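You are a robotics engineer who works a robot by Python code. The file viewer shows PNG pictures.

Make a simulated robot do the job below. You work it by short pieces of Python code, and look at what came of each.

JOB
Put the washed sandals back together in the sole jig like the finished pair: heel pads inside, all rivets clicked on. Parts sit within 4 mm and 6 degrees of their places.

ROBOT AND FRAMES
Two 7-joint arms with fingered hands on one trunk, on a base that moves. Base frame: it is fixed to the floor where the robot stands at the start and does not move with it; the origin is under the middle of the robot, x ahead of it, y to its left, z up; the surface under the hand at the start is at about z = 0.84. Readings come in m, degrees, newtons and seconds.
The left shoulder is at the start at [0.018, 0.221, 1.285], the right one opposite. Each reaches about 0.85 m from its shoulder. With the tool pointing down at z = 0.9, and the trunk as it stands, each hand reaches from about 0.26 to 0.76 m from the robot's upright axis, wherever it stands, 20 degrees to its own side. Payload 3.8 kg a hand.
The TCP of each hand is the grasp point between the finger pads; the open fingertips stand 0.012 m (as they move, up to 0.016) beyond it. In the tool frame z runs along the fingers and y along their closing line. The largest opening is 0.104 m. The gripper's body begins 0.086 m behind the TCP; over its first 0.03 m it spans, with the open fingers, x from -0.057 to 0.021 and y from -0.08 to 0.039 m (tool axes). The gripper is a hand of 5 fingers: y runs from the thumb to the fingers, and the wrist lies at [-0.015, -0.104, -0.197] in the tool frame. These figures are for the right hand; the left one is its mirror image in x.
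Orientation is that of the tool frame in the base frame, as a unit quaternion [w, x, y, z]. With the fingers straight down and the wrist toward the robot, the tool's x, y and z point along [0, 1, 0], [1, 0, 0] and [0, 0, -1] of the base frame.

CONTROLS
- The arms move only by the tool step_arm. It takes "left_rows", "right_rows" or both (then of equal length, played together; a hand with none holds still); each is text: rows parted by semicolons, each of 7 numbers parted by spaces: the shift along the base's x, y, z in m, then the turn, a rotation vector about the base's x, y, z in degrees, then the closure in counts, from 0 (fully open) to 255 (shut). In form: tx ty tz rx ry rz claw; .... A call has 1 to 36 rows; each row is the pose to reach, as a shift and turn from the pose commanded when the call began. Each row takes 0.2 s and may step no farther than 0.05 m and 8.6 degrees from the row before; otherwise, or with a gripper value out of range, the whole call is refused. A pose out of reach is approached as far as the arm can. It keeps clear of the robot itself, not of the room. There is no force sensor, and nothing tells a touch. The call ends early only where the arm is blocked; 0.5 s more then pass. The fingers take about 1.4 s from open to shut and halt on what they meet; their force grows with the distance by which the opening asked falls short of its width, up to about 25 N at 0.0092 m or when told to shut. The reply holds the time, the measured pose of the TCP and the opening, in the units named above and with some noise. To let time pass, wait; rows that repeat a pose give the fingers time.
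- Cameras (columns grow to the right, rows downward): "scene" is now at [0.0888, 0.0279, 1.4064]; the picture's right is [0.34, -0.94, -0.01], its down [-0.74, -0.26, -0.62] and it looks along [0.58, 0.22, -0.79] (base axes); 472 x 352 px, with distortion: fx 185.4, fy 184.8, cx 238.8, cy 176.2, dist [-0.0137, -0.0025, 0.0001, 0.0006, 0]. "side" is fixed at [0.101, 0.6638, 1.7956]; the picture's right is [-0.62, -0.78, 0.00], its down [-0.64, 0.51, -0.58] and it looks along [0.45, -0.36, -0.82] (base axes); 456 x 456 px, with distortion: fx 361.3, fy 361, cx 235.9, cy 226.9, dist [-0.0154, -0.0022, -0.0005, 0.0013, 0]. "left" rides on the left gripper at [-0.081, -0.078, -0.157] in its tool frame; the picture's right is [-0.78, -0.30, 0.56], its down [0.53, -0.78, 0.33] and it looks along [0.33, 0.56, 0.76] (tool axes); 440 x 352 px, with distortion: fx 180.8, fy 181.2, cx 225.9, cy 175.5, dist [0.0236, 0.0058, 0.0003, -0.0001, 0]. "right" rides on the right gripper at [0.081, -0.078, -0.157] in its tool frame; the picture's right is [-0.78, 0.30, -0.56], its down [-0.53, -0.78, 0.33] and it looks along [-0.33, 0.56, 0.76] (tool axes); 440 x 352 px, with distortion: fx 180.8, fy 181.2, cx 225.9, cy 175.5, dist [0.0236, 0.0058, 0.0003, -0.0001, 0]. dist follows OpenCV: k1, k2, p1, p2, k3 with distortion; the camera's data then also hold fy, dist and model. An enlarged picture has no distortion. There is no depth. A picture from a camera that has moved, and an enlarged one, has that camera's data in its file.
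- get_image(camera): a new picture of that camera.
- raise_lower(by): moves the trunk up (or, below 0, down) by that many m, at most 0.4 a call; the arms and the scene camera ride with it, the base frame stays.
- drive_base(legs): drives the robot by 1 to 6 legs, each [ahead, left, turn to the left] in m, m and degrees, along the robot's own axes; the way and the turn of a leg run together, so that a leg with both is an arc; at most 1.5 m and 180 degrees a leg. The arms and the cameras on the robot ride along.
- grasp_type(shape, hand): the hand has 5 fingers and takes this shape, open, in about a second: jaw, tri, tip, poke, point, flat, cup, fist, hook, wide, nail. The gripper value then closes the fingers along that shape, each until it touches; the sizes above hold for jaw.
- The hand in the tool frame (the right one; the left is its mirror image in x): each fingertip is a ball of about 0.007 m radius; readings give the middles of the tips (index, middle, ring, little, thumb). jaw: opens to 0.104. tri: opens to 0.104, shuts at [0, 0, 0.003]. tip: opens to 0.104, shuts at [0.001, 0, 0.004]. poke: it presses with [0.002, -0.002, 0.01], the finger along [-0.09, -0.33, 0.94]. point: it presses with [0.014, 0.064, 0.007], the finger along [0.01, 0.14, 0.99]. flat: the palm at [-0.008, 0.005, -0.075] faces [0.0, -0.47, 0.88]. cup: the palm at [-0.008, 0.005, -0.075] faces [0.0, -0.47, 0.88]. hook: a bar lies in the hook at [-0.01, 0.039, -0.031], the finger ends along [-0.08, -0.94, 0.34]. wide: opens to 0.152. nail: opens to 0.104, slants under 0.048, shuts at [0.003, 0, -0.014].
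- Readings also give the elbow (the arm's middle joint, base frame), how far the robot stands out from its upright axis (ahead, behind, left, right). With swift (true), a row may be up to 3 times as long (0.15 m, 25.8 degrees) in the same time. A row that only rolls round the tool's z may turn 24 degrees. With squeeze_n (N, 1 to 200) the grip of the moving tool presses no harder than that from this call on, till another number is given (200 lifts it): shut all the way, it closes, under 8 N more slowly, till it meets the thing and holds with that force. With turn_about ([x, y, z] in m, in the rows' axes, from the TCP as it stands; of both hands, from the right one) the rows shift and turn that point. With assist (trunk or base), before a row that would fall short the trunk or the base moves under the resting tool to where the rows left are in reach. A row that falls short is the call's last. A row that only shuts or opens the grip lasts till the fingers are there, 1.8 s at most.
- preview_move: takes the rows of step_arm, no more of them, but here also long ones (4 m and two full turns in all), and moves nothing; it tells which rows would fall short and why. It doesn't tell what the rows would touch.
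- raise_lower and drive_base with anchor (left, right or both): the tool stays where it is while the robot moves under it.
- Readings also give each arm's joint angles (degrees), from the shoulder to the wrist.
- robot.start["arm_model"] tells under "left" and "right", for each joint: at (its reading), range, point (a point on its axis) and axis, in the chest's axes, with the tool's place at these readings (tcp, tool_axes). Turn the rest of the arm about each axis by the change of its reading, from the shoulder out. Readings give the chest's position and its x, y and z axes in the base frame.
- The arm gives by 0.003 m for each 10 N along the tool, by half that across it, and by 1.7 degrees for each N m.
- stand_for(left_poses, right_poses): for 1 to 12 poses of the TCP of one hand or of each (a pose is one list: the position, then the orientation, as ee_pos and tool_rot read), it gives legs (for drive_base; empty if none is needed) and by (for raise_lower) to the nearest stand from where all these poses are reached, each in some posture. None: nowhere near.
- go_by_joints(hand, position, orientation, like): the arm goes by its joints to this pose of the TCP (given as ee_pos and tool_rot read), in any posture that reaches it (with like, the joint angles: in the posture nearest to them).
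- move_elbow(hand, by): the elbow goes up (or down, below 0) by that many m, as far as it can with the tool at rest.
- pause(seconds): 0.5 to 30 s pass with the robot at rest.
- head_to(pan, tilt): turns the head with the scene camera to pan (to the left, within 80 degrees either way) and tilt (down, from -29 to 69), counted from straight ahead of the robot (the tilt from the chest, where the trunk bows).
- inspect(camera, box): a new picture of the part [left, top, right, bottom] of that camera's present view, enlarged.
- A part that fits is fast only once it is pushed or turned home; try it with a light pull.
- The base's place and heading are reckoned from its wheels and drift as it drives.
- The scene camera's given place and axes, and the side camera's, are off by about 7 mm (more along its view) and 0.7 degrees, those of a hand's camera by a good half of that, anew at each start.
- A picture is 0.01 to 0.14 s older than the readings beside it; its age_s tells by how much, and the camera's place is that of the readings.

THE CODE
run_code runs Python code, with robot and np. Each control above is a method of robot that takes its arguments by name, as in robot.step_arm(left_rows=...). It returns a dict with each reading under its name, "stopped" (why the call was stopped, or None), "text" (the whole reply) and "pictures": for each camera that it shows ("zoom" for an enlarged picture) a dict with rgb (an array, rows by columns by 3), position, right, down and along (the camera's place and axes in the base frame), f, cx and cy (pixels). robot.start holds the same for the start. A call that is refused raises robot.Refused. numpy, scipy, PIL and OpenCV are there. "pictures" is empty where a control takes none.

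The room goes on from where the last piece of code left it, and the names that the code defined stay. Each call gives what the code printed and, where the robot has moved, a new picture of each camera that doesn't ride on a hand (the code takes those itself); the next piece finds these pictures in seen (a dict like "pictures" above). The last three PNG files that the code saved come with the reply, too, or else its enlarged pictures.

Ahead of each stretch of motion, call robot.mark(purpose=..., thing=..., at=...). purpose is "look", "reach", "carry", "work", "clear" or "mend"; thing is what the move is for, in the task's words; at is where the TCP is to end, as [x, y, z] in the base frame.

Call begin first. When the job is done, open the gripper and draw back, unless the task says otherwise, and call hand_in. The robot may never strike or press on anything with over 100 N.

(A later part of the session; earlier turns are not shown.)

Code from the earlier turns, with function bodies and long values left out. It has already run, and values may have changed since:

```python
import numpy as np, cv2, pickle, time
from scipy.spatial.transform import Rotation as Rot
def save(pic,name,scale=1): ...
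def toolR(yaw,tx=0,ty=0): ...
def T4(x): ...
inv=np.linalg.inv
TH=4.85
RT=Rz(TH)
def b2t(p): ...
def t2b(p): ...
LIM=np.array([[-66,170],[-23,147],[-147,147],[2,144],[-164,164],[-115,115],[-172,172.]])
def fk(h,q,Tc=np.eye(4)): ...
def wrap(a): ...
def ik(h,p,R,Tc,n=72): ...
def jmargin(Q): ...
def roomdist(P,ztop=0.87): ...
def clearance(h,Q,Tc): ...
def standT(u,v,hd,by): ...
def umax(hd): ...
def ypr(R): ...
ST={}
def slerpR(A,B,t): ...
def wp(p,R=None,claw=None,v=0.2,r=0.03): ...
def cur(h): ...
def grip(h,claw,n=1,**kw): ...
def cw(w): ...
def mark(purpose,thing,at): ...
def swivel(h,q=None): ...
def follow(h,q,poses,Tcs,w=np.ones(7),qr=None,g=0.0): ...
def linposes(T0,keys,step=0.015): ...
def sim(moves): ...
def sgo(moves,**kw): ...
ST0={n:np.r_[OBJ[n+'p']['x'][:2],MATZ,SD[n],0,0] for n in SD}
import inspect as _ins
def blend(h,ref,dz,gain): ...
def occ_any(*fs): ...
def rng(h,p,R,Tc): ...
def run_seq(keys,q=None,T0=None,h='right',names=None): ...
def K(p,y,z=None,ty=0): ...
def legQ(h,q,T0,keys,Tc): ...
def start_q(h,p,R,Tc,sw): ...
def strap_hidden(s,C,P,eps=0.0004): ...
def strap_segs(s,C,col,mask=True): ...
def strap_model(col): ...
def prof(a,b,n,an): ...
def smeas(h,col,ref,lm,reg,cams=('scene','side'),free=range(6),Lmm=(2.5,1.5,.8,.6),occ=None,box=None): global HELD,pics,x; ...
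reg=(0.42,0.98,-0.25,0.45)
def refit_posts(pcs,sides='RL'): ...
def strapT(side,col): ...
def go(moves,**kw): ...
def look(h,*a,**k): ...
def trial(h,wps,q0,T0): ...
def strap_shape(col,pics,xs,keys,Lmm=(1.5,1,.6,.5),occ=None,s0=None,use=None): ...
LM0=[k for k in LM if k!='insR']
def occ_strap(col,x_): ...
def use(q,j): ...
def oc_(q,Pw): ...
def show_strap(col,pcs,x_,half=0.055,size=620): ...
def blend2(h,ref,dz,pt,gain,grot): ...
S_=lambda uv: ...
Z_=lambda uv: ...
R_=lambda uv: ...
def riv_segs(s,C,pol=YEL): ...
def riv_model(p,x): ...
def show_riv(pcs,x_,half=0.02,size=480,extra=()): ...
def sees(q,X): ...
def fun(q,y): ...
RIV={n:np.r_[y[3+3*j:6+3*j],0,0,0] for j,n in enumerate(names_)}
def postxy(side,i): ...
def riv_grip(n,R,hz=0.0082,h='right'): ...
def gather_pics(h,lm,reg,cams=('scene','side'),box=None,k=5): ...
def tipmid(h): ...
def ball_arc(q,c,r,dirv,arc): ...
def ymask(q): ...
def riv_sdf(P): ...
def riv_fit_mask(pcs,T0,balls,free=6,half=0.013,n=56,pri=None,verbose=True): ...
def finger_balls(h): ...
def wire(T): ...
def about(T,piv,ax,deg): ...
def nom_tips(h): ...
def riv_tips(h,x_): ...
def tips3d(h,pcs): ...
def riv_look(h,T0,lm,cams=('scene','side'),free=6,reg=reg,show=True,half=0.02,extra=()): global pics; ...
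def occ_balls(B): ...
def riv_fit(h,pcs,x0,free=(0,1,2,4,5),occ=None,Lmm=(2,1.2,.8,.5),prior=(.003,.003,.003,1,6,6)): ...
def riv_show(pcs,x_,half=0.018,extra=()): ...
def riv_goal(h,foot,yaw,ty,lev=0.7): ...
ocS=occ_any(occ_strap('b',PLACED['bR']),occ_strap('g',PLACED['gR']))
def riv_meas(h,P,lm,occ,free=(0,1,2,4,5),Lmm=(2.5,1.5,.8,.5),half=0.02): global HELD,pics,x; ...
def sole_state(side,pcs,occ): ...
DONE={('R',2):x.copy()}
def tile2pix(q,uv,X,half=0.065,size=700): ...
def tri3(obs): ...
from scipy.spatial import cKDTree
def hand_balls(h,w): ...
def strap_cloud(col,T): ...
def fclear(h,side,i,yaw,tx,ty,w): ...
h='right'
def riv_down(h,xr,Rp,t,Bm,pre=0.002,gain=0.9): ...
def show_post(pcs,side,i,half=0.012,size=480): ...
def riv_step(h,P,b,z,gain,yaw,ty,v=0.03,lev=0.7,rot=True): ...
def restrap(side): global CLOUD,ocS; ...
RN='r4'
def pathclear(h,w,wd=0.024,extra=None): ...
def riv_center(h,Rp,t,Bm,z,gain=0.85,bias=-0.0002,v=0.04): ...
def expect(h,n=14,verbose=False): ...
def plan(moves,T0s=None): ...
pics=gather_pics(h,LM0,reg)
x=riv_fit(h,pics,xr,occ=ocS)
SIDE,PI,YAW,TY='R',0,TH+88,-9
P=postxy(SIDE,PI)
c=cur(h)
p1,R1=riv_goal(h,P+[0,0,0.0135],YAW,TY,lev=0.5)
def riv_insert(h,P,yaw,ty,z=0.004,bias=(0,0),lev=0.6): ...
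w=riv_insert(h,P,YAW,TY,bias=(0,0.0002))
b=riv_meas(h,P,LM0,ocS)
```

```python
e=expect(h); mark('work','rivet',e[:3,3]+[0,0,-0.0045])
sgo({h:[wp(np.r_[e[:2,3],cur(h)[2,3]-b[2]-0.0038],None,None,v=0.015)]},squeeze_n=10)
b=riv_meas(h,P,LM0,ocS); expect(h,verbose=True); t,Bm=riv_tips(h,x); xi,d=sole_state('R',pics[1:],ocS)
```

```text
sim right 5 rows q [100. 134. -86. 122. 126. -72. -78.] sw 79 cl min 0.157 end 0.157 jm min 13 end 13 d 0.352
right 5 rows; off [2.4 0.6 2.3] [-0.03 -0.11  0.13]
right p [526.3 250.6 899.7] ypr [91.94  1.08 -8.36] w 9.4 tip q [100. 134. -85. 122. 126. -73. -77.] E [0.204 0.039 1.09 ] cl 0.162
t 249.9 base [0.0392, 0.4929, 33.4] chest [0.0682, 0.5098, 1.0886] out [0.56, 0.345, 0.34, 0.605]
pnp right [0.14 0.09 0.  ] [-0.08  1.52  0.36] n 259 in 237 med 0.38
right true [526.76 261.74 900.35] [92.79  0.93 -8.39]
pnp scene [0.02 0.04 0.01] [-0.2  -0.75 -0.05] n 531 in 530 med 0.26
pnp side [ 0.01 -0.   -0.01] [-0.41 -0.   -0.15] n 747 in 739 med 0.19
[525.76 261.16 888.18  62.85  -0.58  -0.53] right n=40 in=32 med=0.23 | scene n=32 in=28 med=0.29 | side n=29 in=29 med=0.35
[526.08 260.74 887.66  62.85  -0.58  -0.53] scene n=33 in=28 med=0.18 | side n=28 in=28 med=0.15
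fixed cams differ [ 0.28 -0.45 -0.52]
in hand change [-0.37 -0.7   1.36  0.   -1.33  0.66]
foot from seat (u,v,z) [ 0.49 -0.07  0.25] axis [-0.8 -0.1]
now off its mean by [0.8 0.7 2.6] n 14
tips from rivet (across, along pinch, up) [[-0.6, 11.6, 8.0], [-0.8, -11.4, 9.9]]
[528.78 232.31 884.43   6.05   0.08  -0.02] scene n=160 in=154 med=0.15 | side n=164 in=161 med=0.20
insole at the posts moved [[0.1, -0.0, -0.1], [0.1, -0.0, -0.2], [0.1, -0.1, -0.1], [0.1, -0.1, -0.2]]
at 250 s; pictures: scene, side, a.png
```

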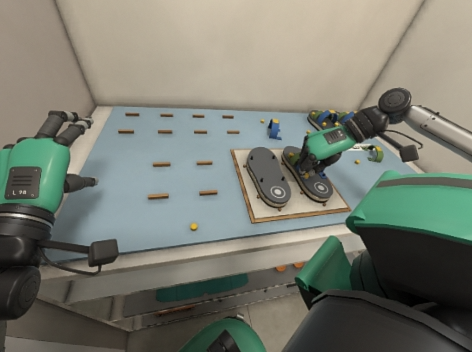

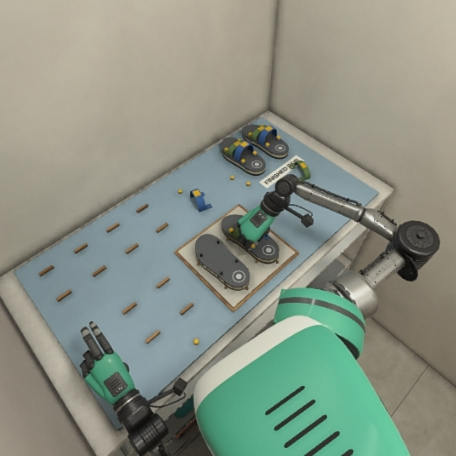

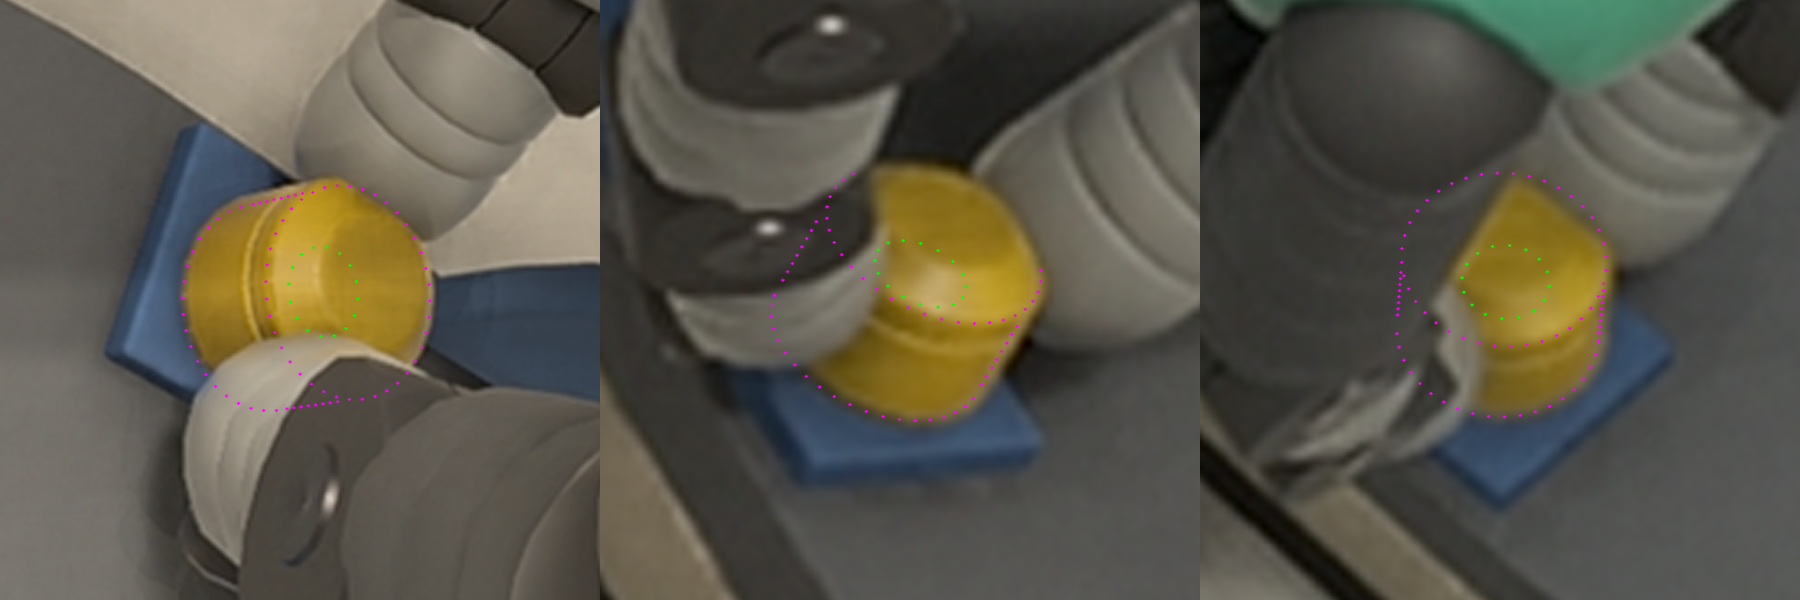

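```python
c=cur(h); zseat=c[2,3]
sgo({h:[wp(np.r_[c[:2,3]-[0.0003,0],zseat+0.0042],None,None,v=0.02)]},squeeze_n=6)
b=riv_meas(h,P,LM0,ocS); expect(h,verbose=True); t,Bm=riv_tips(h,x); xi,d=sole_state('R',pics[1:],ocS)
```

```text
sim right 4 rows q [100. 134. -84. 122. 126. -73. -77.] sw 79 cl min 0.158 end 0.164 jm min 13 end 13 d 0.353
right 4 rows; off [0.5 1.2 0.7] [-0.05  0.05  0.01]
right p [526.6 251.8 904.7] ypr [91.95  1.13 -8.3 ] w 8.4 tip q [ 99. 134. -84. 122. 126. -73. -77.] E [0.204 0.039 1.09 ] cl 0.166
t 251.2 base [0.0391, 0.4929, 33.4] chest [0.0686, 0.5096, 1.0885] out [0.56, 0.345, 0.34, 0.605]
pnp right [0.13 0.04 0.04] [ 0.16  0.9  -0.46] n 265 in 246 med 0.44
right true [527.11 262.22 904.33] [92.78  1.   -8.27]
pnp scene [0.03 0.03 0.  ] [-0.21 -0.87 -0.16] n 569 in 566 med 0.25
pnp side [ 0.01 -0.   -0.01] [-0.41  0.01 -0.15] n 744 in 737 med 0.19
[526.09 262.26 890.21  62.83   0.91  -1.25] right n=39 in=34 med=0.26 | scene n=33 in=31 med=0.33 | side n=28 in=26 med=0.34
[526.42 261.88 889.73  62.83   0.91  -1.25] scene n=33 in=29 med=0.19 | side n=28 in=25 med=0.15
fixed cams differ [ 0.3  -0.41 -0.48]
in hand change [ 0.01  0.64 -1.93  0.    1.42 -0.84]
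foot from seat (u,v,z) [0.91 1.01 2.31] axis [ 0.1 -1.5]
now off its mean by [ 0.6  0.5 -0.1] n 14
tips from rivet (across, along pinch, up) [[-0.6, 10.9, 9.9], [-0.8, -12.0, 11.8]]
[528.82 233.32 886.08   5.49   0.8    0.62] scene n=160 in=155 med=0.13 | side n=161 in=159 med=0.24
insole at the posts moved [[0.5, 1.0, 1.9], [-0.2, 0.9, 1.1], [0.6, 0.1, 1.1], [-0.1, 0.0, 0.1]]
at 251 s; pictures: scene, side, a.png
```

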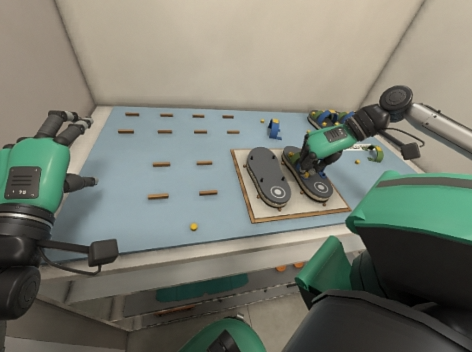

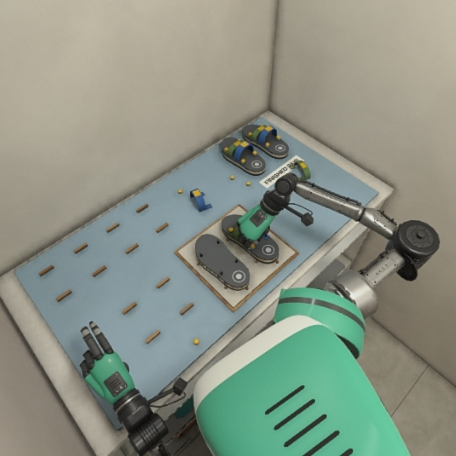

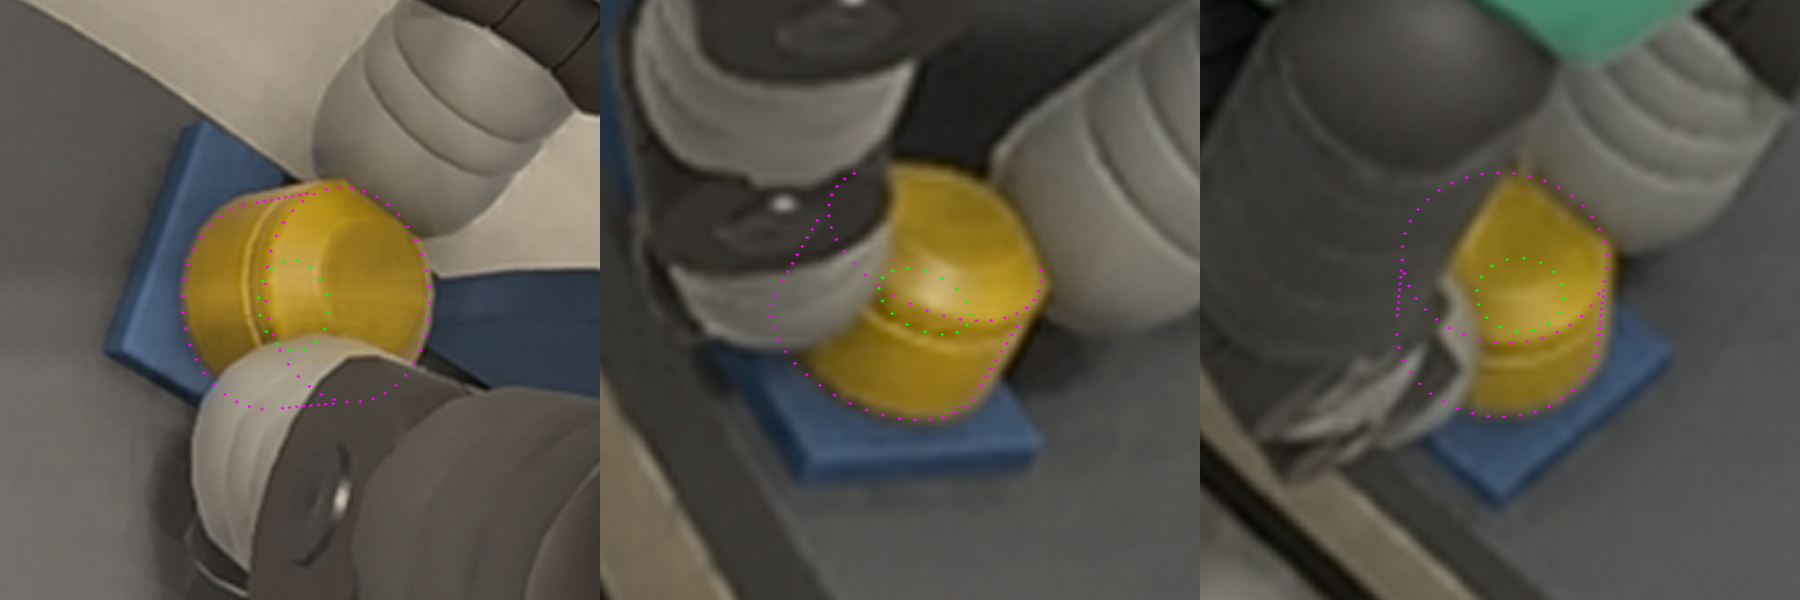

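```python
c=cur(h); d=t2b([0.0,0.0022,0])
sgo({h:[wp(c[:3,3]+d+[0,0,-0.0005],None,None,v=0.015,r=0.001),wp(np.r_[(c[:3,3]+d)[:2],zseat+0.0008],None,None,v=0.015)]})
mark('clear','rivet',c[:3,3]+[0,0,0.06])
grip(h,cw(0.023))
pics=gather_pics(h,LM0,reg); xi,d=sole_state('R',pics,ocS)
x0=np.r_[P+d[PI],0,0,0]; x=riv_fit(h,pics,x0,occ=ocS); print('from post',((x[:3]-x0[:3])@RT*1000).round(2)); t,Bm=riv_tips(h,x); riv_show(pics,x,0.025)
DONE[(SIDE,PI)]=x; RIV.pop(RN); print(b2t(xi[:3])*1000,xi[3]-TH)
```

```text
sim right 4 rows q [ 99. 133. -85. 122. 126. -72. -77.] sw 79 cl min 0.161 end 0.161 jm min 13 end 14 d 0.352
right 4 rows; off [-0.3  0.2 -0.2] [-0.03 -0.   -0.07]
right p [526.2 254.2 901.3] ypr [91.89  1.16 -8.3 ] w 6.6 tip q [ 99. 133. -85. 122. 126. -73. -77.] E [0.208 0.039 1.094] cl 0.163
t 252.5 base [0.0391, 0.4929, 33.4] chest [0.0683, 0.5097, 1.0886] out [0.56, 0.345, 0.34, 0.603]
right w 20.4 [[-0.1, 18.2, 4.0], [-9.0, -2.9, -49.0], [-25.8, -6.2, -56.0], [-35.9, -7.5, -61.4], [0.0, -19.5, 3.0]]
pnp right [0.11 0.01 0.04] [ 0.11  0.45 -0.73] n 257 in 239 med 0.35
right true [527.28 264.28 900.65] [92.79  0.97 -8.3 ]
pnp scene [0.02 0.04 0.01] [-0.22 -0.83 -0.17] n 539 in 537 med 0.25
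pnp side [ 0.01 -0.   -0.01] [-0.41 -0.   -0.16] n 747 in 740 med 0.19
[528.18 234.99 884.55   5.08   0.28   0.03] right n=99 in=77 med=0.26 | scene n=153 in=135 med=0.27 | side n=159 in=140 med=0.32
insole at the posts moved [[0.0, 2.7, 0.1], [-1.0, 2.6, -0.2], [0.3, 1.2, 0.1], [-0.9, 1.0, -0.2]]
[525.6  263.56 888.64   0.     0.25  -1.25] right n=67 in=52 med=0.24 | scene n=58 in=44 med=0.52 | side n=66 in=50 med=0.34
from post [ 0.14 -0.13  0.87]
tips from rivet (across, along pinch, up) [[-1.4, 18.8, 7.4], [-1.6, -18.9, 9.6]]
[546.16   189.4903 884.5476] 0.23435720471488697
at 254 s; pictures: scene, side, a.png
```

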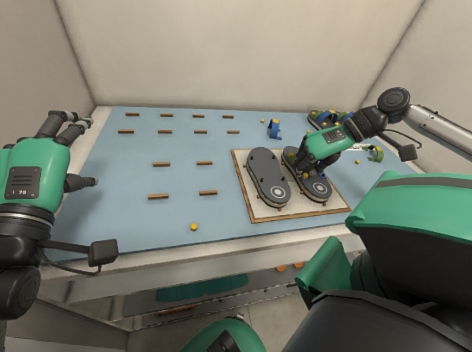

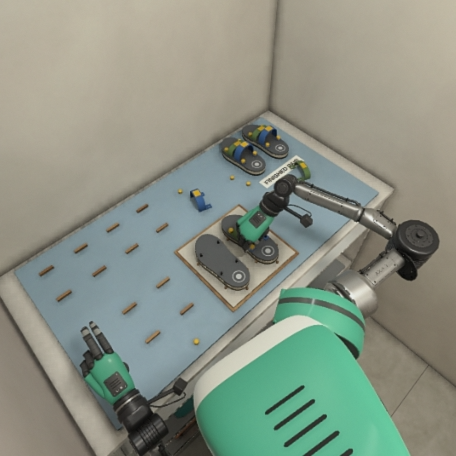

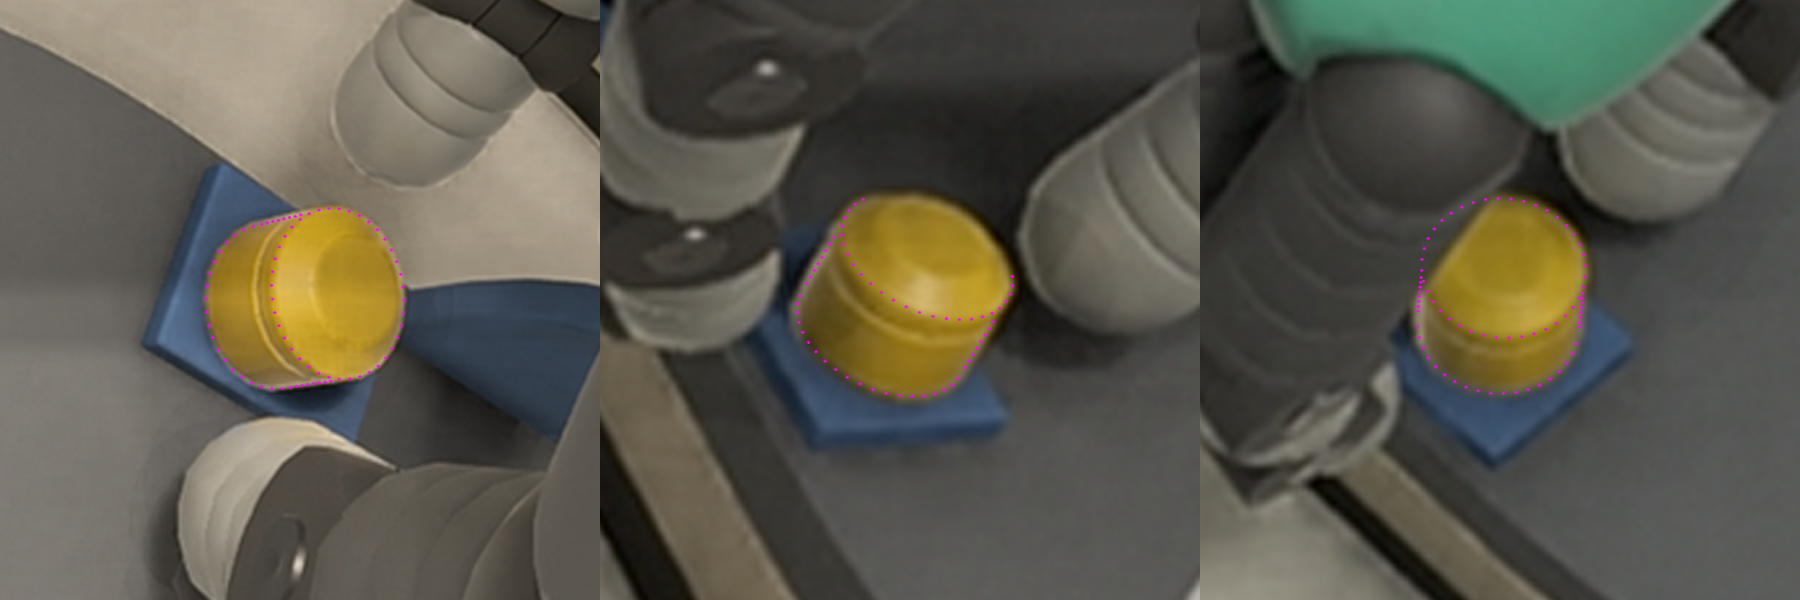

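```python
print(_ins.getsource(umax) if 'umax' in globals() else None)
print([ (hd,round(umax(hd),3)) for hd in range(-40,21,10)])
def strap_pick(n,h):
    T=T4(ST0[n]); col=n[0]; yaw=wrap(ST0[n][3]+90) if n=='b1' else ST0[n][3]-90
    return T[:3,3]+[0,0,0.0172 if col=='b' else 0.0148],toolR(yaw,-0.9,0)
TASK=[]
for n in('b1','g1'):
    p_,R_=strap_pick(n,'left'); print(n,b2t(p_),ypr(R_)[0]-TH); TASK.append(('left',n,p_,[R_]))
    TASK.append(('left',n+'up',p_+[0,0,0.09],[R_]))
    TASK.append(('left',n[0]+'L',strapT('L',n[0])[:3,3]+[0,0,0.016],[toolR(TH-90,-0.9,0)]))
    TASK.append(('left',n[0]+'Lup',strapT('L',n[0])[:3,3]+[0,0,0.08],[toolR(TH-90,-0.9,0)]))
for s_,i,ty in(('R',1,9),('L',1,9),('L',2,-3),('L',3,-3)): TASK.append(('left',s_+str(i),postxy(s_,i)+[0,0,0.012],[toolR(TH-88,0,ty)]))
for n,ys in(('r1',(-70,-90,-110)),('r6',(-45,-70)),('r7',(-25,-45)),('r8',(-20,-45))): TASK.append(('left',n,RIV[n][:3]+[0,0,0.013],[toolR(TH+y,0,0) for y in ys]))
TASK.append(('right','r3',RIV['r3'][:3]+[0,0,0.013],[toolR(TH+y,0,-9) for y in(50,70,88)]))
TASK.append(('right','L0',postxy('L',0)+[0,0,0.012],[toolR(TH+86,0,-9)]))
def best(h,p_,Rs,Tc):
    m=-1
    for R_ in Rs:
        Q,d=ik(h,p_,R_,Tc,48)
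        if len(Q): Q=Q[((Q[:,8]==0)|(Q[:,8]==2))&(clearance(h,Q,Tc)>0.025)&(Q[:,7]>-20)&(Q[:,7]<125)]
        if len(Q): m=max(m,min(jmargin(Q).max(),(0.6228-d)*1000))
    return m
res=[]
for by in(-0.19,-0.12):
  for v in np.arange(0.10,0.33,0.04):
    for hd in range(-40,11,10):
        Tc=standT(umax(hd)-0.003,v,hd,by); ms=[best(a,c_,d_,Tc) for a,b_,c_,d_ in TASK]; res.append((min(ms),by,round(v,2),hd,ms))
res.sort(key=lambda r:-r[0]); print([t_[1] for t_ in TASK])
for r in res[:12]: print(r[1:4],np.round(r[4]).astype(int).tolist())
save(pics[0]['rgb'][::2,::2],'a.png')
```

```text
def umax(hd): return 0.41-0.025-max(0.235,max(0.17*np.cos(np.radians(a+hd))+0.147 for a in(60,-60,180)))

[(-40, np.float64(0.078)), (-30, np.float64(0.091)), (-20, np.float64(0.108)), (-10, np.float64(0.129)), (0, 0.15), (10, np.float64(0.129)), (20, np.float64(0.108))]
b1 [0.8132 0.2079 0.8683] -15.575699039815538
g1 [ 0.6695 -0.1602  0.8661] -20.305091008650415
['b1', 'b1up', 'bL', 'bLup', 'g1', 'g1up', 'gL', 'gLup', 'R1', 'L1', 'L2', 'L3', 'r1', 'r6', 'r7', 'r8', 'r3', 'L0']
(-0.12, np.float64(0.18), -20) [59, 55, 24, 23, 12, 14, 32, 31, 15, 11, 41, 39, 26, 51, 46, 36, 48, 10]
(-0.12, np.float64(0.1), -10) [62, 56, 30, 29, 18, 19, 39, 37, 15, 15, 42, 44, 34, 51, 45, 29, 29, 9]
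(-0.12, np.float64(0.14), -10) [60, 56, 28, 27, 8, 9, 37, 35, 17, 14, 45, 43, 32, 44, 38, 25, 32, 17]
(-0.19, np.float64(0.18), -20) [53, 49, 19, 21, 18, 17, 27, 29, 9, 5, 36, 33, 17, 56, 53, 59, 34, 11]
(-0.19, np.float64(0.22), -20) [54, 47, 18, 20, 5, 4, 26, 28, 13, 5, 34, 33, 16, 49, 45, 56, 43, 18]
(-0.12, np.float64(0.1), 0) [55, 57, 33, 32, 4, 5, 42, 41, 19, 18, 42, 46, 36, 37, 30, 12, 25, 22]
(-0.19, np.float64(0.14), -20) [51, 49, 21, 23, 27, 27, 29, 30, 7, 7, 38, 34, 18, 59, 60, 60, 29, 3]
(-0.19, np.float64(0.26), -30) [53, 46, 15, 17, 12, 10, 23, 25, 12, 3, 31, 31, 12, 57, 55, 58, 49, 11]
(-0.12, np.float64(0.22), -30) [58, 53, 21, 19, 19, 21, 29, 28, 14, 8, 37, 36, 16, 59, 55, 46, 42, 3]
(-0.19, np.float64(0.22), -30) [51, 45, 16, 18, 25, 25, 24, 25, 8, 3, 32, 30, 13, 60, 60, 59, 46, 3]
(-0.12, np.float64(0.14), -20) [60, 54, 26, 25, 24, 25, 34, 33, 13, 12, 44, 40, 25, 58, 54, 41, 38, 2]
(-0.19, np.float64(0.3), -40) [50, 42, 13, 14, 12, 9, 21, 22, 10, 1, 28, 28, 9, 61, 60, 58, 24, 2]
at 254 s; pictures: a.png
```

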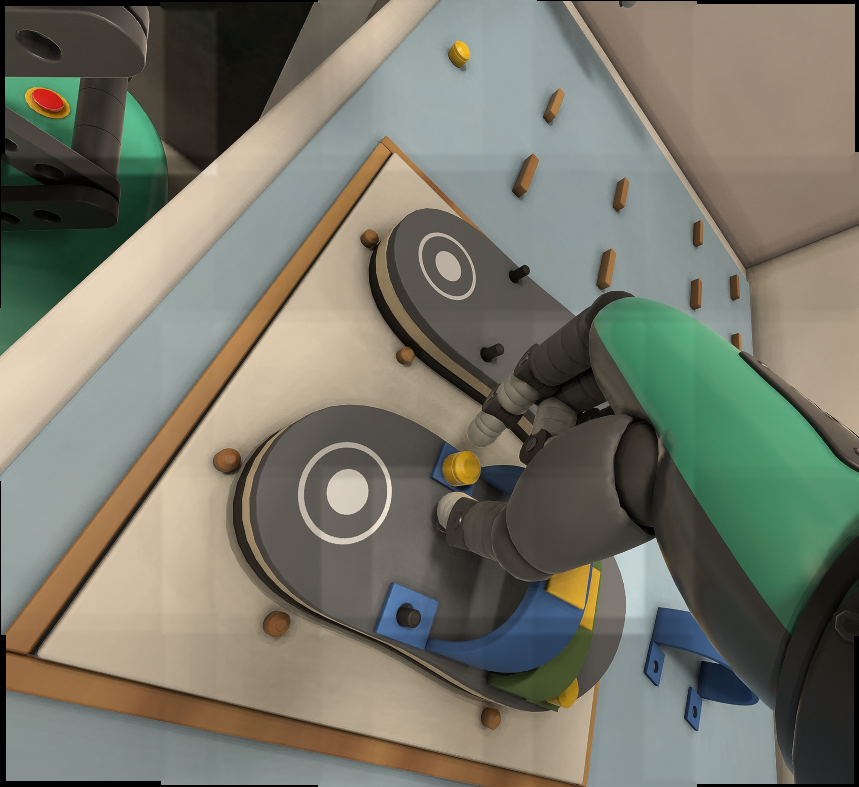

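```python
TK={t_[1]:t_ for t_ in TASK}
TK['L1']=('left','L1',TK['L1'][2],[toolR(TH-92,0,8)]); TK['R1']=('left','R1',TK['R1'][2],[toolR(TH-92,0,8)])
TK['L0']=('right','L0',TK['L0'][2],[toolR(TH+82,0,-10)])
def best2(h,p_,Rs,Tc):
    m=-1
    for R_ in Rs:
        Q,d=ik(h,p_,R_,Tc,72)
        if len(Q): Q=Q[((Q[:,8]==0)|(Q[:,8]==2))&(clearance(h,Q,Tc)>0.025)&(Q[:,7]>-20)&(Q[:,7]<125)]
        if len(Q): m=max(m,min(jmargin(Q).max(),(0.6228-d)*1300))
    return m
res=[]
for by in(-0.19,-0.14,-0.09,-0.04):
  for v in np.arange(0.06,0.27,0.03):
    for hd in range(-25,11,5):
      for du in(0.003,0.03):
        Tc=standT(umax(hd)-du,v,hd,by); ms=[best2(TK[k][0],TK[k][2],TK[k][3],Tc) for k in('g1','L1','R1','L0')]
        res.append((min(ms),by,round(float(v),2),hd,du,ms))
res.sort(key=lambda r:-r[0])
for r in res[:14]:
    Tc=standT(umax(r[3])-r[4],r[2],r[3],r[1]); print(r[1:5],{k:int(best2(t_[0],t_[2],t_[3],Tc)) for k,t_ in TK.items()})
save(pics[0]['rgb'][::4,::4],'a.png')
```

```text
(-0.14, 0.06, 0, 0.003) {'b1': 61, 'b1up': 57, 'bL': 34, 'bLup': 33, 'g1': 14, 'g1up': 14, 'gL': 42, 'gLup': 39, 'R1': 17, 'L1': 20, 'L2': 38, 'L3': 43, 'r1': 35, 'r6': 44, 'r7': 38, 'r8': 29, 'r3': 20, 'L0': 14}
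(-0.19, 0.06, 0, 0.003) {'b1': 57, 'b1up': 51, 'bL': 30, 'bLup': 31, 'g1': 15, 'g1up': 15, 'gL': 38, 'gLup': 34, 'R1': 14, 'L1': 17, 'L2': 36, 'L3': 41, 'r1': 30, 'r6': 47, 'r7': 42, 'r8': 50, 'r3': -1, 'L0': 14}
(-0.19, 0.06, 0, 0.03) {'b1': 58, 'b1up': 53, 'bL': 36, 'bLup': 34, 'g1': 13, 'g1up': 13, 'gL': 39, 'gLup': 34, 'R1': 20, 'L1': 22, 'L2': 35, 'L3': 39, 'r1': 34, 'r6': 43, 'r7': 37, 'r8': 19, 'r3': -1, 'L0': 14}
(-0.14, 0.09, -5, 0.003) {'b1': 60, 'b1up': 55, 'bL': 30, 'bLup': 29, 'g1': 14, 'g1up': 14, 'gL': 38, 'gLup': 38, 'R1': 16, 'L1': 17, 'L2': 41, 'L3': 44, 'r1': 33, 'r6': 46, 'r7': 41, 'r8': 41, 'r3': 23, 'L0': 13}
(-0.14, 0.12, -10, 0.003) {'b1': 59, 'b1up': 54, 'bL': 27, 'bLup': 26, 'g1': 14, 'g1up': 15, 'gL': 35, 'gLup': 35, 'R1': 15, 'L1': 14, 'L2': 44, 'L3': 41, 'r1': 33, 'r6': 48, 'r7': 43, 'r8': 47, 'r3': 27, 'L0': 13}
(-0.19, 0.09, -5, 0.03) {'b1': 57, 'b1up': 52, 'bL': 32, 'bLup': 34, 'g1': 14, 'g1up': 14, 'gL': 40, 'gLup': 35, 'R1': 18, 'L1': 19, 'L2': 37, 'L3': 42, 'r1': 33, 'r6': 46, 'r7': 40, 'r8': 31, 'r3': -1, 'L0': 13}
(-0.19, 0.09, -5, 0.003) {'b1': 55, 'b1up': 50, 'bL': 26, 'bLup': 28, 'g1': 15, 'g1up': 15, 'gL': 34, 'gLup': 36, 'R1': 12, 'L1': 13, 'L2': 38, 'L3': 39, 'r1': 28, 'r6': 49, 'r7': 45, 'r8': 55, 'r3': -1, 'L0': 13}
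(-0.14, 0.15, -15, 0.003) {'b1': 58, 'b1up': 54, 'bL': 24, 'bLup': 24, 'g1': 14, 'g1up': 15, 'gL': 32, 'gLup': 32, 'R1': 15, 'L1': 12, 'L2': 41, 'L3': 39, 'r1': 28, 'r6': 50, 'r7': 46, 'r8': 50, 'r3': 33, 'L0': 12}
(-0.14, 0.09, -5, 0.03) {'b1': 60, 'b1up': 57, 'bL': 36, 'bLup': 36, 'g1': 12, 'g1up': 13, 'gL': 45, 'gLup': 40, 'R1': 22, 'L1': 23, 'L2': 40, 'L3': 45, 'r1': 35, 'r6': 43, 'r7': 36, 'r8': 6, 'r3': 25, 'L0': 12}
(-0.14, 0.06, 0, 0.03) {'b1': 57, 'b1up': 57, 'bL': 40, 'bLup': 39, 'g1': 12, 'g1up': 12, 'gL': 42, 'gLup': 38, 'R1': 23, 'L1': 26, 'L2': 38, 'L3': 42, 'r1': 38, 'r6': 40, 'r7': 33, 'r8': -1, 'r3': 22, 'L0': 13}
(-0.19, 0.12, -10, 0.03) {'b1': 56, 'b1up': 51, 'bL': 29, 'bLup': 31, 'g1': 14, 'g1up': 14, 'gL': 38, 'gLup': 37, 'R1': 17, 'L1': 17, 'L2': 39, 'L3': 43, 'r1': 28, 'r6': 48, 'r7': 42, 'r8': 37, 'r3': 20, 'L0': 12}
(-0.09, 0.06, 0, 0.003) {'b1': 57, 'b1up': 59, 'bL': 39, 'bLup': 37, 'g1': 12, 'g1up': 13, 'gL': 46, 'gLup': 42, 'R1': 23, 'L1': 26, 'L2': 42, 'L3': 46, 'r1': 36, 'r6': 40, 'r7': 33, 'r8': -1, 'r3': 29, 'L0': 13}
(-0.14, 0.12, -10, 0.03) {'b1': 61, 'b1up': 56, 'bL': 33, 'bLup': 33, 'g1': 12, 'g1up': 12, 'gL': 42, 'gLup': 41, 'R1': 21, 'L1': 20, 'L2': 42, 'L3': 47, 'r1': 33, 'r6': 45, 'r7': 38, 'r8': 12, 'r3': 31, 'L0': 11}
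(-0.09, 0.09, -5, 0.003) {'b1': 60, 'b1up': 58, 'bL': 35, 'bLup': 33, 'g1': 11, 'g1up': 13, 'gL': 44, 'gLup': 41, 'R1': 21, 'L1': 22, 'L2': 43, 'L3': 48, 'r1': 37, 'r6': 42, 'r7': 36, 'r8': 10, 'r3': 32, 'L0': 13}
at 254 s; pictures: a.png
```

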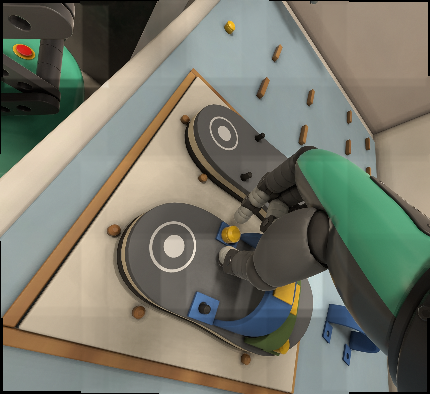

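```python
def seqsim(h,keys,names,q,T0,Tc):
    ps_,idx=linposes(T0,keys); Q=follow(h,q,ps_,Tc); f=fk(h,Q,Tc); err=np.linalg.norm(f['p']-np.array([a[0] for a in ps_]),axis=1); cl=clearance(h,Q,Tc); j0=0; out=[]
    for k,i in enumerate(idx):
        if names[k]: out.append('%-5s %s sw %.0f jm %.0f(min %.0f) cl %.3f err %.4f E %s'%(names[k],Q[i].round().astype(int),swivel(h,Q[i]),jmargin(Q[i]),jmargin(Q[j0:i+1]).min(),cl[j0:i+1].min(),err[j0:i+1].max(),b2t(f['E'][i]).round(2))); j0=i
    return Q,out
def left_keys():
    K=[];N=[]
    def add(p_,R_,n,up=0.09):
        K.extend([(p_+[0,0,up],R_),(p_,R_),(p_+[0,0,up],R_)]); N.extend([None,n,None])
    for n in('b1','g1'):
        add(*strap_pick(n,'left'),n); add(strapT('L',n[0])[:3,3]+[0,0,0.016],toolR(TH-90,-0.9,0),n[0]+'L')
    for rn,y,s_,i,ty in(('r6',-60,'R',1,9),('r7',-40,'L',3,-3),('r8',-35,'L',2,-3),('r1',-90,'L',1,9)):
        add(RIV[rn][:3]+[0,0,0.013],toolR(TH+y,0,ty),rn,0.07); add(postxy(s_,i)+[0,0,0.012],toolR(TH-90,0,ty),s_+str(i),0.07)
    return K,N
K,N=left_keys()
for st in((0.125,0.12,-10,-0.14),(0.11,0.07,-10,-0.14),(0.13,0.07,-3,-0.14)):
    Tc=standT(*st); Q,d=ik('left',*K[0],Tc,72); Q=Q[((Q[:,8]==0)|(Q[:,8]==2))&(jmargin(Q)>10)]
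    for sw in (70,):
        q=Q[np.argmin(abs(Q[:,7]-sw)+0.05*abs(Q[:,2]+60))][:7]; print(st,sw); print('\n'.join(seqsim('left',K[1:],N[1:],q,K[0],Tc)[1]))
save(pics[0]['rgb'][::4,::4],'a.png')
```

```text
(0.125, 0.12, -10, -0.14) 70
b1    [ 74  43 -66  83  51 -62  35] sw 72 jm 53(min 46) cl 0.088 err 0.0000 E [0.46 0.47 1.05]
bL    [ 59  86 -56 117 117 -63 -60] sw 87 jm 27(min 27) cl 0.088 err 0.0000 E [0.31 0.61 1.12]
g1    [ 82  -9 -80  60  36 -72  62] sw 77 jm 14(min 14) cl 0.098 err 0.0000 E [0.48 0.21 1.06]
gL    [ 60  79 -54 108 115 -68 -60] sw 82 jm 36(min 14) cl 0.098 err 0.0000 E [0.34 0.59 1.1 ]
r6    [ 77  24 -70  76  61 -58  -3] sw 72 jm 47(min 35) cl 0.082 err 0.0000 E [0.5  0.37 1.04]
R1    [ 65  66 -62 130  84 -58 -25] sw 79 jm 14(min 14) cl 0.082 err 0.0000 E [0.39 0.56 1.07]
r7    [ 80  19 -67  58  65 -56   6] sw 68 jm 42(min 14) cl 0.092 err 0.0000 E [0.5  0.35 1.05]
L3    [ 61  67 -52 101 108 -74 -53] sw 75 jm 41(min 33) cl 0.092 err 0.0000 E [0.38 0.56 1.07]
r8    [ 82  25 -60  37  78 -56 -21] sw 63 jm 35(min 33) cl 0.050 err 0.0000 E [0.5  0.38 1.07]
L2    [ 58  75 -49  98 114 -77 -63] sw 78 jm 38(min 30) cl 0.050 err 0.0000 E [0.35 0.58 1.09]
r1    [  64  125  -85  118  141  -58 -115] sw 110 jm 22(min 16) cl 0.139 err 0.0000 E [0.15 0.6  1.22]
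L1    [ 43  93 -43 130 109 -50 -54] sw 92 jm 14(min 12) cl 0.139 err 0.0000 E [0.29 0.61 1.15]
(0.11, 0.07, -10, -0.14) 70
b1    [ 74  47 -65  80  56 -58  28] sw 73 jm 57(min 49) cl 0.114 err 0.0000 E [0.44 0.43 1.06]
bL    [ 60  89 -58 110 122 -67 -69] sw 88 jm 34(min 34) cl 0.114 err 0.0000 E [0.29 0.56 1.13]
g1    [ 81   1 -79  71  37 -74  61] sw 76 jm 24(min 24) cl 0.090 err 0.0000 E [0.48 0.21 1.05]
gL    [ 60  82 -55 101 119 -72 -68] sw 83 jm 43(min 24) cl 0.090 err 0.0000 E [0.32 0.55 1.11]
r6    [ 76  30 -69  78  65 -57  -9] sw 72 jm 53(min 32) cl 0.083 err 0.0000 E [0.47 0.35 1.05]
R1    [ 63  75 -60 128  93 -56 -36] sw 82 jm 16(min 16) cl 0.083 err 0.0000 E [0.34 0.53 1.09]
r7    [ 79  24 -66  58  70 -56   0] sw 68 jm 47(min 16) cl 0.094 err 0.0000 E [0.48 0.32 1.06]
L3    [ 62  70 -52  95 112 -77 -62] sw 76 jm 38(min 30) cl 0.094 err 0.0000 E [0.36 0.52 1.08]
r8    [ 87  20 -58  18  84 -57 -37] sw 59 jm 16(min 16) cl 0.050 err 0.0000 E [0.49 0.31 1.09]
L2    [ 59  76 -50  90 117 -81 -71] sw 78 jm 34(min 16) cl 0.050 err 0.0000 E [0.34 0.54 1.09]
r1    [  64  121  -84  107  144  -64 -120] sw 111 jm 20(min 19) cl 0.139 err 0.0000 E [0.15 0.56 1.22]
L1    [ 47  98 -49 124 120 -51 -68] sw 96 jm 20(min 19) cl 0.139 err 0.0000 E [0.26 0.56 1.17]
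(0.13, 0.07, -3, -0.14) 70
b1    [ 76  38 -67  78  54 -59  27] sw 72 jm 56(min 48) cl 0.109 err 0.0000 E [0.44 0.43 1.05]
bL    [ 60  79 -54 109 116 -71 -65] sw 82 jm 35(min 33) cl 0.109 err 0.0000 E [0.29 0.56 1.1 ]
g1    [ 82  -8 -82  67  38 -72  61] sw 78 jm 15(min 14) cl 0.095 err 0.0000 E [0.47 0.2  1.06]
gL    [ 63  71 -54 101 113 -76 -65] sw 77 jm 39(min 14) cl 0.095 err 0.0000 E [0.32 0.55 1.08]
r6    [ 78  21 -72  75  65 -57  -9] sw 72 jm 44(min 29) cl 0.084 err 0.0000 E [0.47 0.35 1.05]
R1    [ 66  64 -62 126  90 -60 -35] sw 78 jm 18(min 17) cl 0.084 err 0.0000 E [0.35 0.53 1.07]
r7    [ 81  15 -69  54  70 -56  -1] sw 69 jm 38(min 17) cl 0.096 err 0.0000 E [0.48 0.32 1.06]
L3    [ 65  61 -53  94 108 -80 -59] sw 71 jm 35(min 28) cl 0.096 err 0.0000 E [0.36 0.52 1.06]
r8    [ 153  -23  -20    2  124  -57 -148] sw -121 jm 0(min 0) cl 0.050 err 0.9661 E [0.33 0.16 1.37]
L2    [-65 112  63  89 -46  69 102] sw 99 jm 1(min 0) cl 0.021 err 1.0995 E [0.35 0.54 1.16]
r1    [-55  61  62 108 -66  85  80] sw 74 jm 11(min 1) cl 0.139 err 0.0000 E [0.11 0.56 1.07]
L1    [-59  93  60 124 -66  54 116] sw 91 jm 7(min 7) cl 0.139 err 0.0000 E [0.26 0.57 1.14]
at 254 s; pictures: a.png
```

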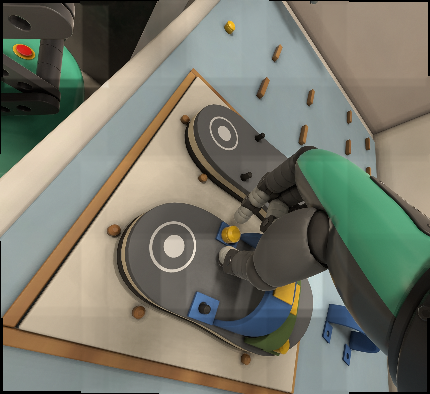

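```python
SB=(0.118,0.105,-10,-0.14); TB=standT(*SB)
def left_keys():
    K=[];N=[]
    def add(p_,R_,n,up=0.09):
        K.extend([(p_+[0,0,up],R_),(p_,R_),(p_+[0,0,up],R_)]); N.extend([None,n,None])
    for n in('b1','g1'):
        add(*strap_pick(n,'left'),n); add(strapT('L',n[0])[:3,3]+[0,0,0.016],toolR(TH-90,-0.9,0),n[0]+'L')
    for rn,y,s_,i,ty in(('r8',-20,'L',2,-3),('r7',-40,'L',3,-3),('r6',-60,'R',1,9),('r1',-90,'L',1,9)):
        add(RIV[rn][:3]+[0,0,0.013],toolR(TH+y,0,ty),rn,0.07); add(postxy(s_,i)+[0,0,0.012],toolR(TH-90,0,ty),s_+str(i),0.07)
    return K,N
K,N=left_keys(); Q,d=ik('left',*K[0],TB,72); Q=Q[((Q[:,8]==0)|(Q[:,8]==2))&(jmargin(Q)>10)]; qL0=Q[np.argmin(abs(Q[:,7]-70)+0.05*abs(Q[:,2]+60))][:7]
QL,o=seqsim('left',K[1:],N[1:],qL0,K[0],TB); print('\n'.join(o))
def arm_balls(h,Q,Tc):
    f=fk(h,Q[...,:7],Tc); sx=-1 if h=='left' else 1; B=[];r=[]
    for k in(.3,.6): B+=[f['E']+k*(f['S']-f['E'])]; r+=[.05]
    B+=[f['E']]; r+=[.075]
    for k in(.2,.4,.6,.8): B+=[f['E']+k*(f['W']-f['E'])]; r+=[.045]
    B+=[f['W']]; r+=[.06]
    for l,rr in(([.081,-.078,-.165],.035),([-.015,-.07,-.15],.05),([-.015,-.02,-.1],.05),([-.02,.02,-.05],.045),([0,-.04,-.04],.03),([0,0,-.005],.03)): B+=[f['p']+f['R']@(np.array(l)*[sx,1,1])]; r+=[rr]
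    return np.stack(B,-2),np.array(r)
BL,rl=arm_balls('left',QL,TB); BL=BL.reshape(-1,3); rl=np.tile(rl,len(QL))
KL=[(cKDTree(BL[rl==r_]),r_) for r_ in set(rl)]
def dleft(B,r): return np.min([k.query(B)[0]-r_-r for k,r_ in KL],0).min(-1)
def droom(B,r): return (roomdist(B,0.90)-r).min(-1)
def dself(B,r,Tc):
    L=(B[...,2:,:]-Tc[:3,3])@Tc[:3,:3]; d=np.abs(L-[0.0,0,-0.2])-[0.15,0.13,0.35]; return (np.linalg.norm(np.maximum(d,0),axis=-1)-r[2:]).min(-1)
rs=np.random.default_rng(0); Qs=LIM[:,0]+12+rs.random((400000,7))*(LIM[:,1]-LIM[:,0]-24)
Br,rr=arm_balls('right',Qs,TB); k=(droom(Br,rr)>0.04)&(dself(Br,rr,TB)>0.03); Qs=Qs[k]; Br=Br[k]; k=dleft(Br,rr)>0.05; Qs=Qs[k]; print(len(Qs))
fs=fk('right',Qs,TB); qn=np.array(ST['right_joint angles']); fn=fk('right',qn,TB)
Q3,_=ik('right',RIV['r3'][:3]+[0,0,0.08],toolR(TH+60,0,-9),TB,72); Q3=Q3[((Q3[:,8]==0)|(Q3[:,8]==2))&(jmargin(Q3)>12)]; print(np.c_[Q3.round(),(clearance('right',Q3,TB)*1000).round()][::2].astype(int))
f3=fk('right',Q3[0,:7],TB)
cst=sum(np.linalg.norm(fs['p']-f_['p'],axis=1)+np.linalg.norm(fs['W']-f_['W'],axis=1)+0.1*Rot.from_matrix(fs['R']@f_['R'].T).magnitude() for f_ in(fn,f3))
for i in np.argsort(cst)[:10]: print(Qs[i].round(),b2t(fs['p'][i]).round(2),b2t(fs['W'][i]).round(2),b2t(fs['E'][i]).round(2),(ypr(fs['R'][i])-[TH,0,0]).round(),round(cst[i],2))
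save(pics[0]['rgb'][::4,::4],'a.png')
```

```text
b1    [ 74  44 -66  82  52 -60  32] sw 73 jm 55(min 47) cl 0.090 err 0.0000 E [0.46 0.46 1.05]
bL    [ 59  87 -56 114 119 -64 -62] sw 87 jm 30(min 29) cl 0.090 err 0.0000 E [0.31 0.59 1.13]
g1    [ 82  -6 -80  63  37 -72  62] sw 77 jm 17(min 17) cl 0.096 err 0.0000 E [0.48 0.21 1.06]
gL    [ 60  80 -54 106 116 -69 -62] sw 82 jm 38(min 17) cl 0.096 err 0.0000 E [0.33 0.58 1.1 ]
r8    [ 81  29 -64  45  68 -53   3] sw 67 jm 43(min 35) cl 0.042 err 0.0000 E [0.49 0.38 1.07]
L2    [ 61  75 -52  95 116 -78 -66] sw 78 jm 37(min 29) cl 0.042 err 0.0000 E [0.35 0.57 1.09]
r7    [ 80  20 -68  57  67 -55   4] sw 69 jm 43(min 29) cl 0.095 err 0.0000 E [0.49 0.34 1.06]
L3    [ 63  68 -53  99 110 -75 -56] sw 75 jm 40(min 32) cl 0.095 err 0.0000 E [0.37 0.55 1.08]
r6    [ 77  25 -70  76  62 -57  -5] sw 71 jm 48(min 32) cl 0.082 err 0.0000 E [0.49 0.37 1.04]
R1    [ 64  68 -60 129  86 -58 -29] sw 79 jm 15(min 15) cl 0.082 err 0.0000 E [0.37 0.55 1.08]
r1    [  72  123  -89  115  138  -62 -113] sw 106 jm 24(min 9) cl 0.133 err 0.0000 E [0.14 0.59 1.2 ]
L1    [ 59  94 -58 128 112 -51 -58] sw 92 jm 16(min 15) cl 0.139 err 0.0000 E [0.28 0.6  1.15]
8137
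[[  44    6  -15  104   41 -102  -39   15    0   31]
 [  46   14  -21  104   48  -97  -34   25    0   28]
 [  50   22  -28  104   55  -91  -29   35    0   -4]
 [  55   29  -35  104   62  -84  -25   45    0  -31]
 [  61   35  -44  104   68  -78  -22   55    0  -53]
 [  69   41  -55  104   74  -71  -20   65    0  -69]
 [  79   45  -67  104   80  -63  -18   75    0  -79]
 [  90   47  -81  104   86  -56  -17   85    0  -81]
 [ 102   47  -96  104   92  -48  -16   95    0  -81]
 [ 114   45 -110  104  100  -41  -17  105    0  -80]
 [ 124   42 -122  104  109  -34  -20  115    0  -73]
 [ 133   37 -133  104  121  -27  -27  125    0  -58]]
[ -52.   22.   -2.  129. -144.  -74.   98.] [ 0.34 -0.27  0.95] [ 0.18 -0.16  0.82] [-0.1  -0.19  0.99] [-22. -86. -59.] 1.85
[-49.  27.   4. 126.  -5.  75.  20.] [ 0.34 -0.1   0.95] [ 0.2  -0.21  0.82] [-0.09 -0.22  0.98] [ 38. -98. -13.] 1.85
[121.  -8. 104.  15. -63. -82. -80.] [ 0.81 -0.12  1.18] [ 0.71 -0.22  1.36] [ 0.41 -0.16  1.24] [ 62. -10. -17.] 1.86
[-35.   5.   4. 129.  -4. -77. -96.] [ 0.28 -0.26  0.64] [ 0.27 -0.18  0.85] [-0.04 -0.12  0.91] [85. 48. -8.] 1.89
[ 69.   4.   0. 120.  85. -99.  81.] [0.46 0.03 1.31] [ 0.43 -0.19  1.35] [ 0.4  -0.19  1.02] [19. -1. 76.] 1.97
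[ 136.   15. -105.   45.  -63.   82.  111.] [ 0.74 -0.13  1.24] [ 0.65 -0.13  1.44] [ 0.36 -0.21  1.31] [ 79.  24. -29.] 1.98
[  59.   11.  -14.  131. -110.   48. -159.] [0.49 0.08 1.35] [ 0.41 -0.12  1.29] [ 0.36 -0.21  0.97] [ 59. -76.  20.] 2.02
[ -45.    4.   14.  118. -131.   52.   65.] [ 0.26 -0.18  0.58] [ 0.18 -0.22  0.79] [-0.08 -0.11  0.95] [ 69.  11. -20.] 2.03
[ 129.    5. -135.   17.  -15.   98. -149.] [ 0.71 -0.08  1.2 ] [ 0.7  -0.21  1.38] [ 0.4  -0.17  1.26] [-18.  38.  31.] 2.05
[ 57.   2.  -3. 129.  26.  95. -32.] [ 0.21 -0.23  1.33] [ 0.42 -0.16  1.29] [ 0.37 -0.17  0.96] [73. 99. 72.] 2.06
at 254 s; pictures: a.png
```

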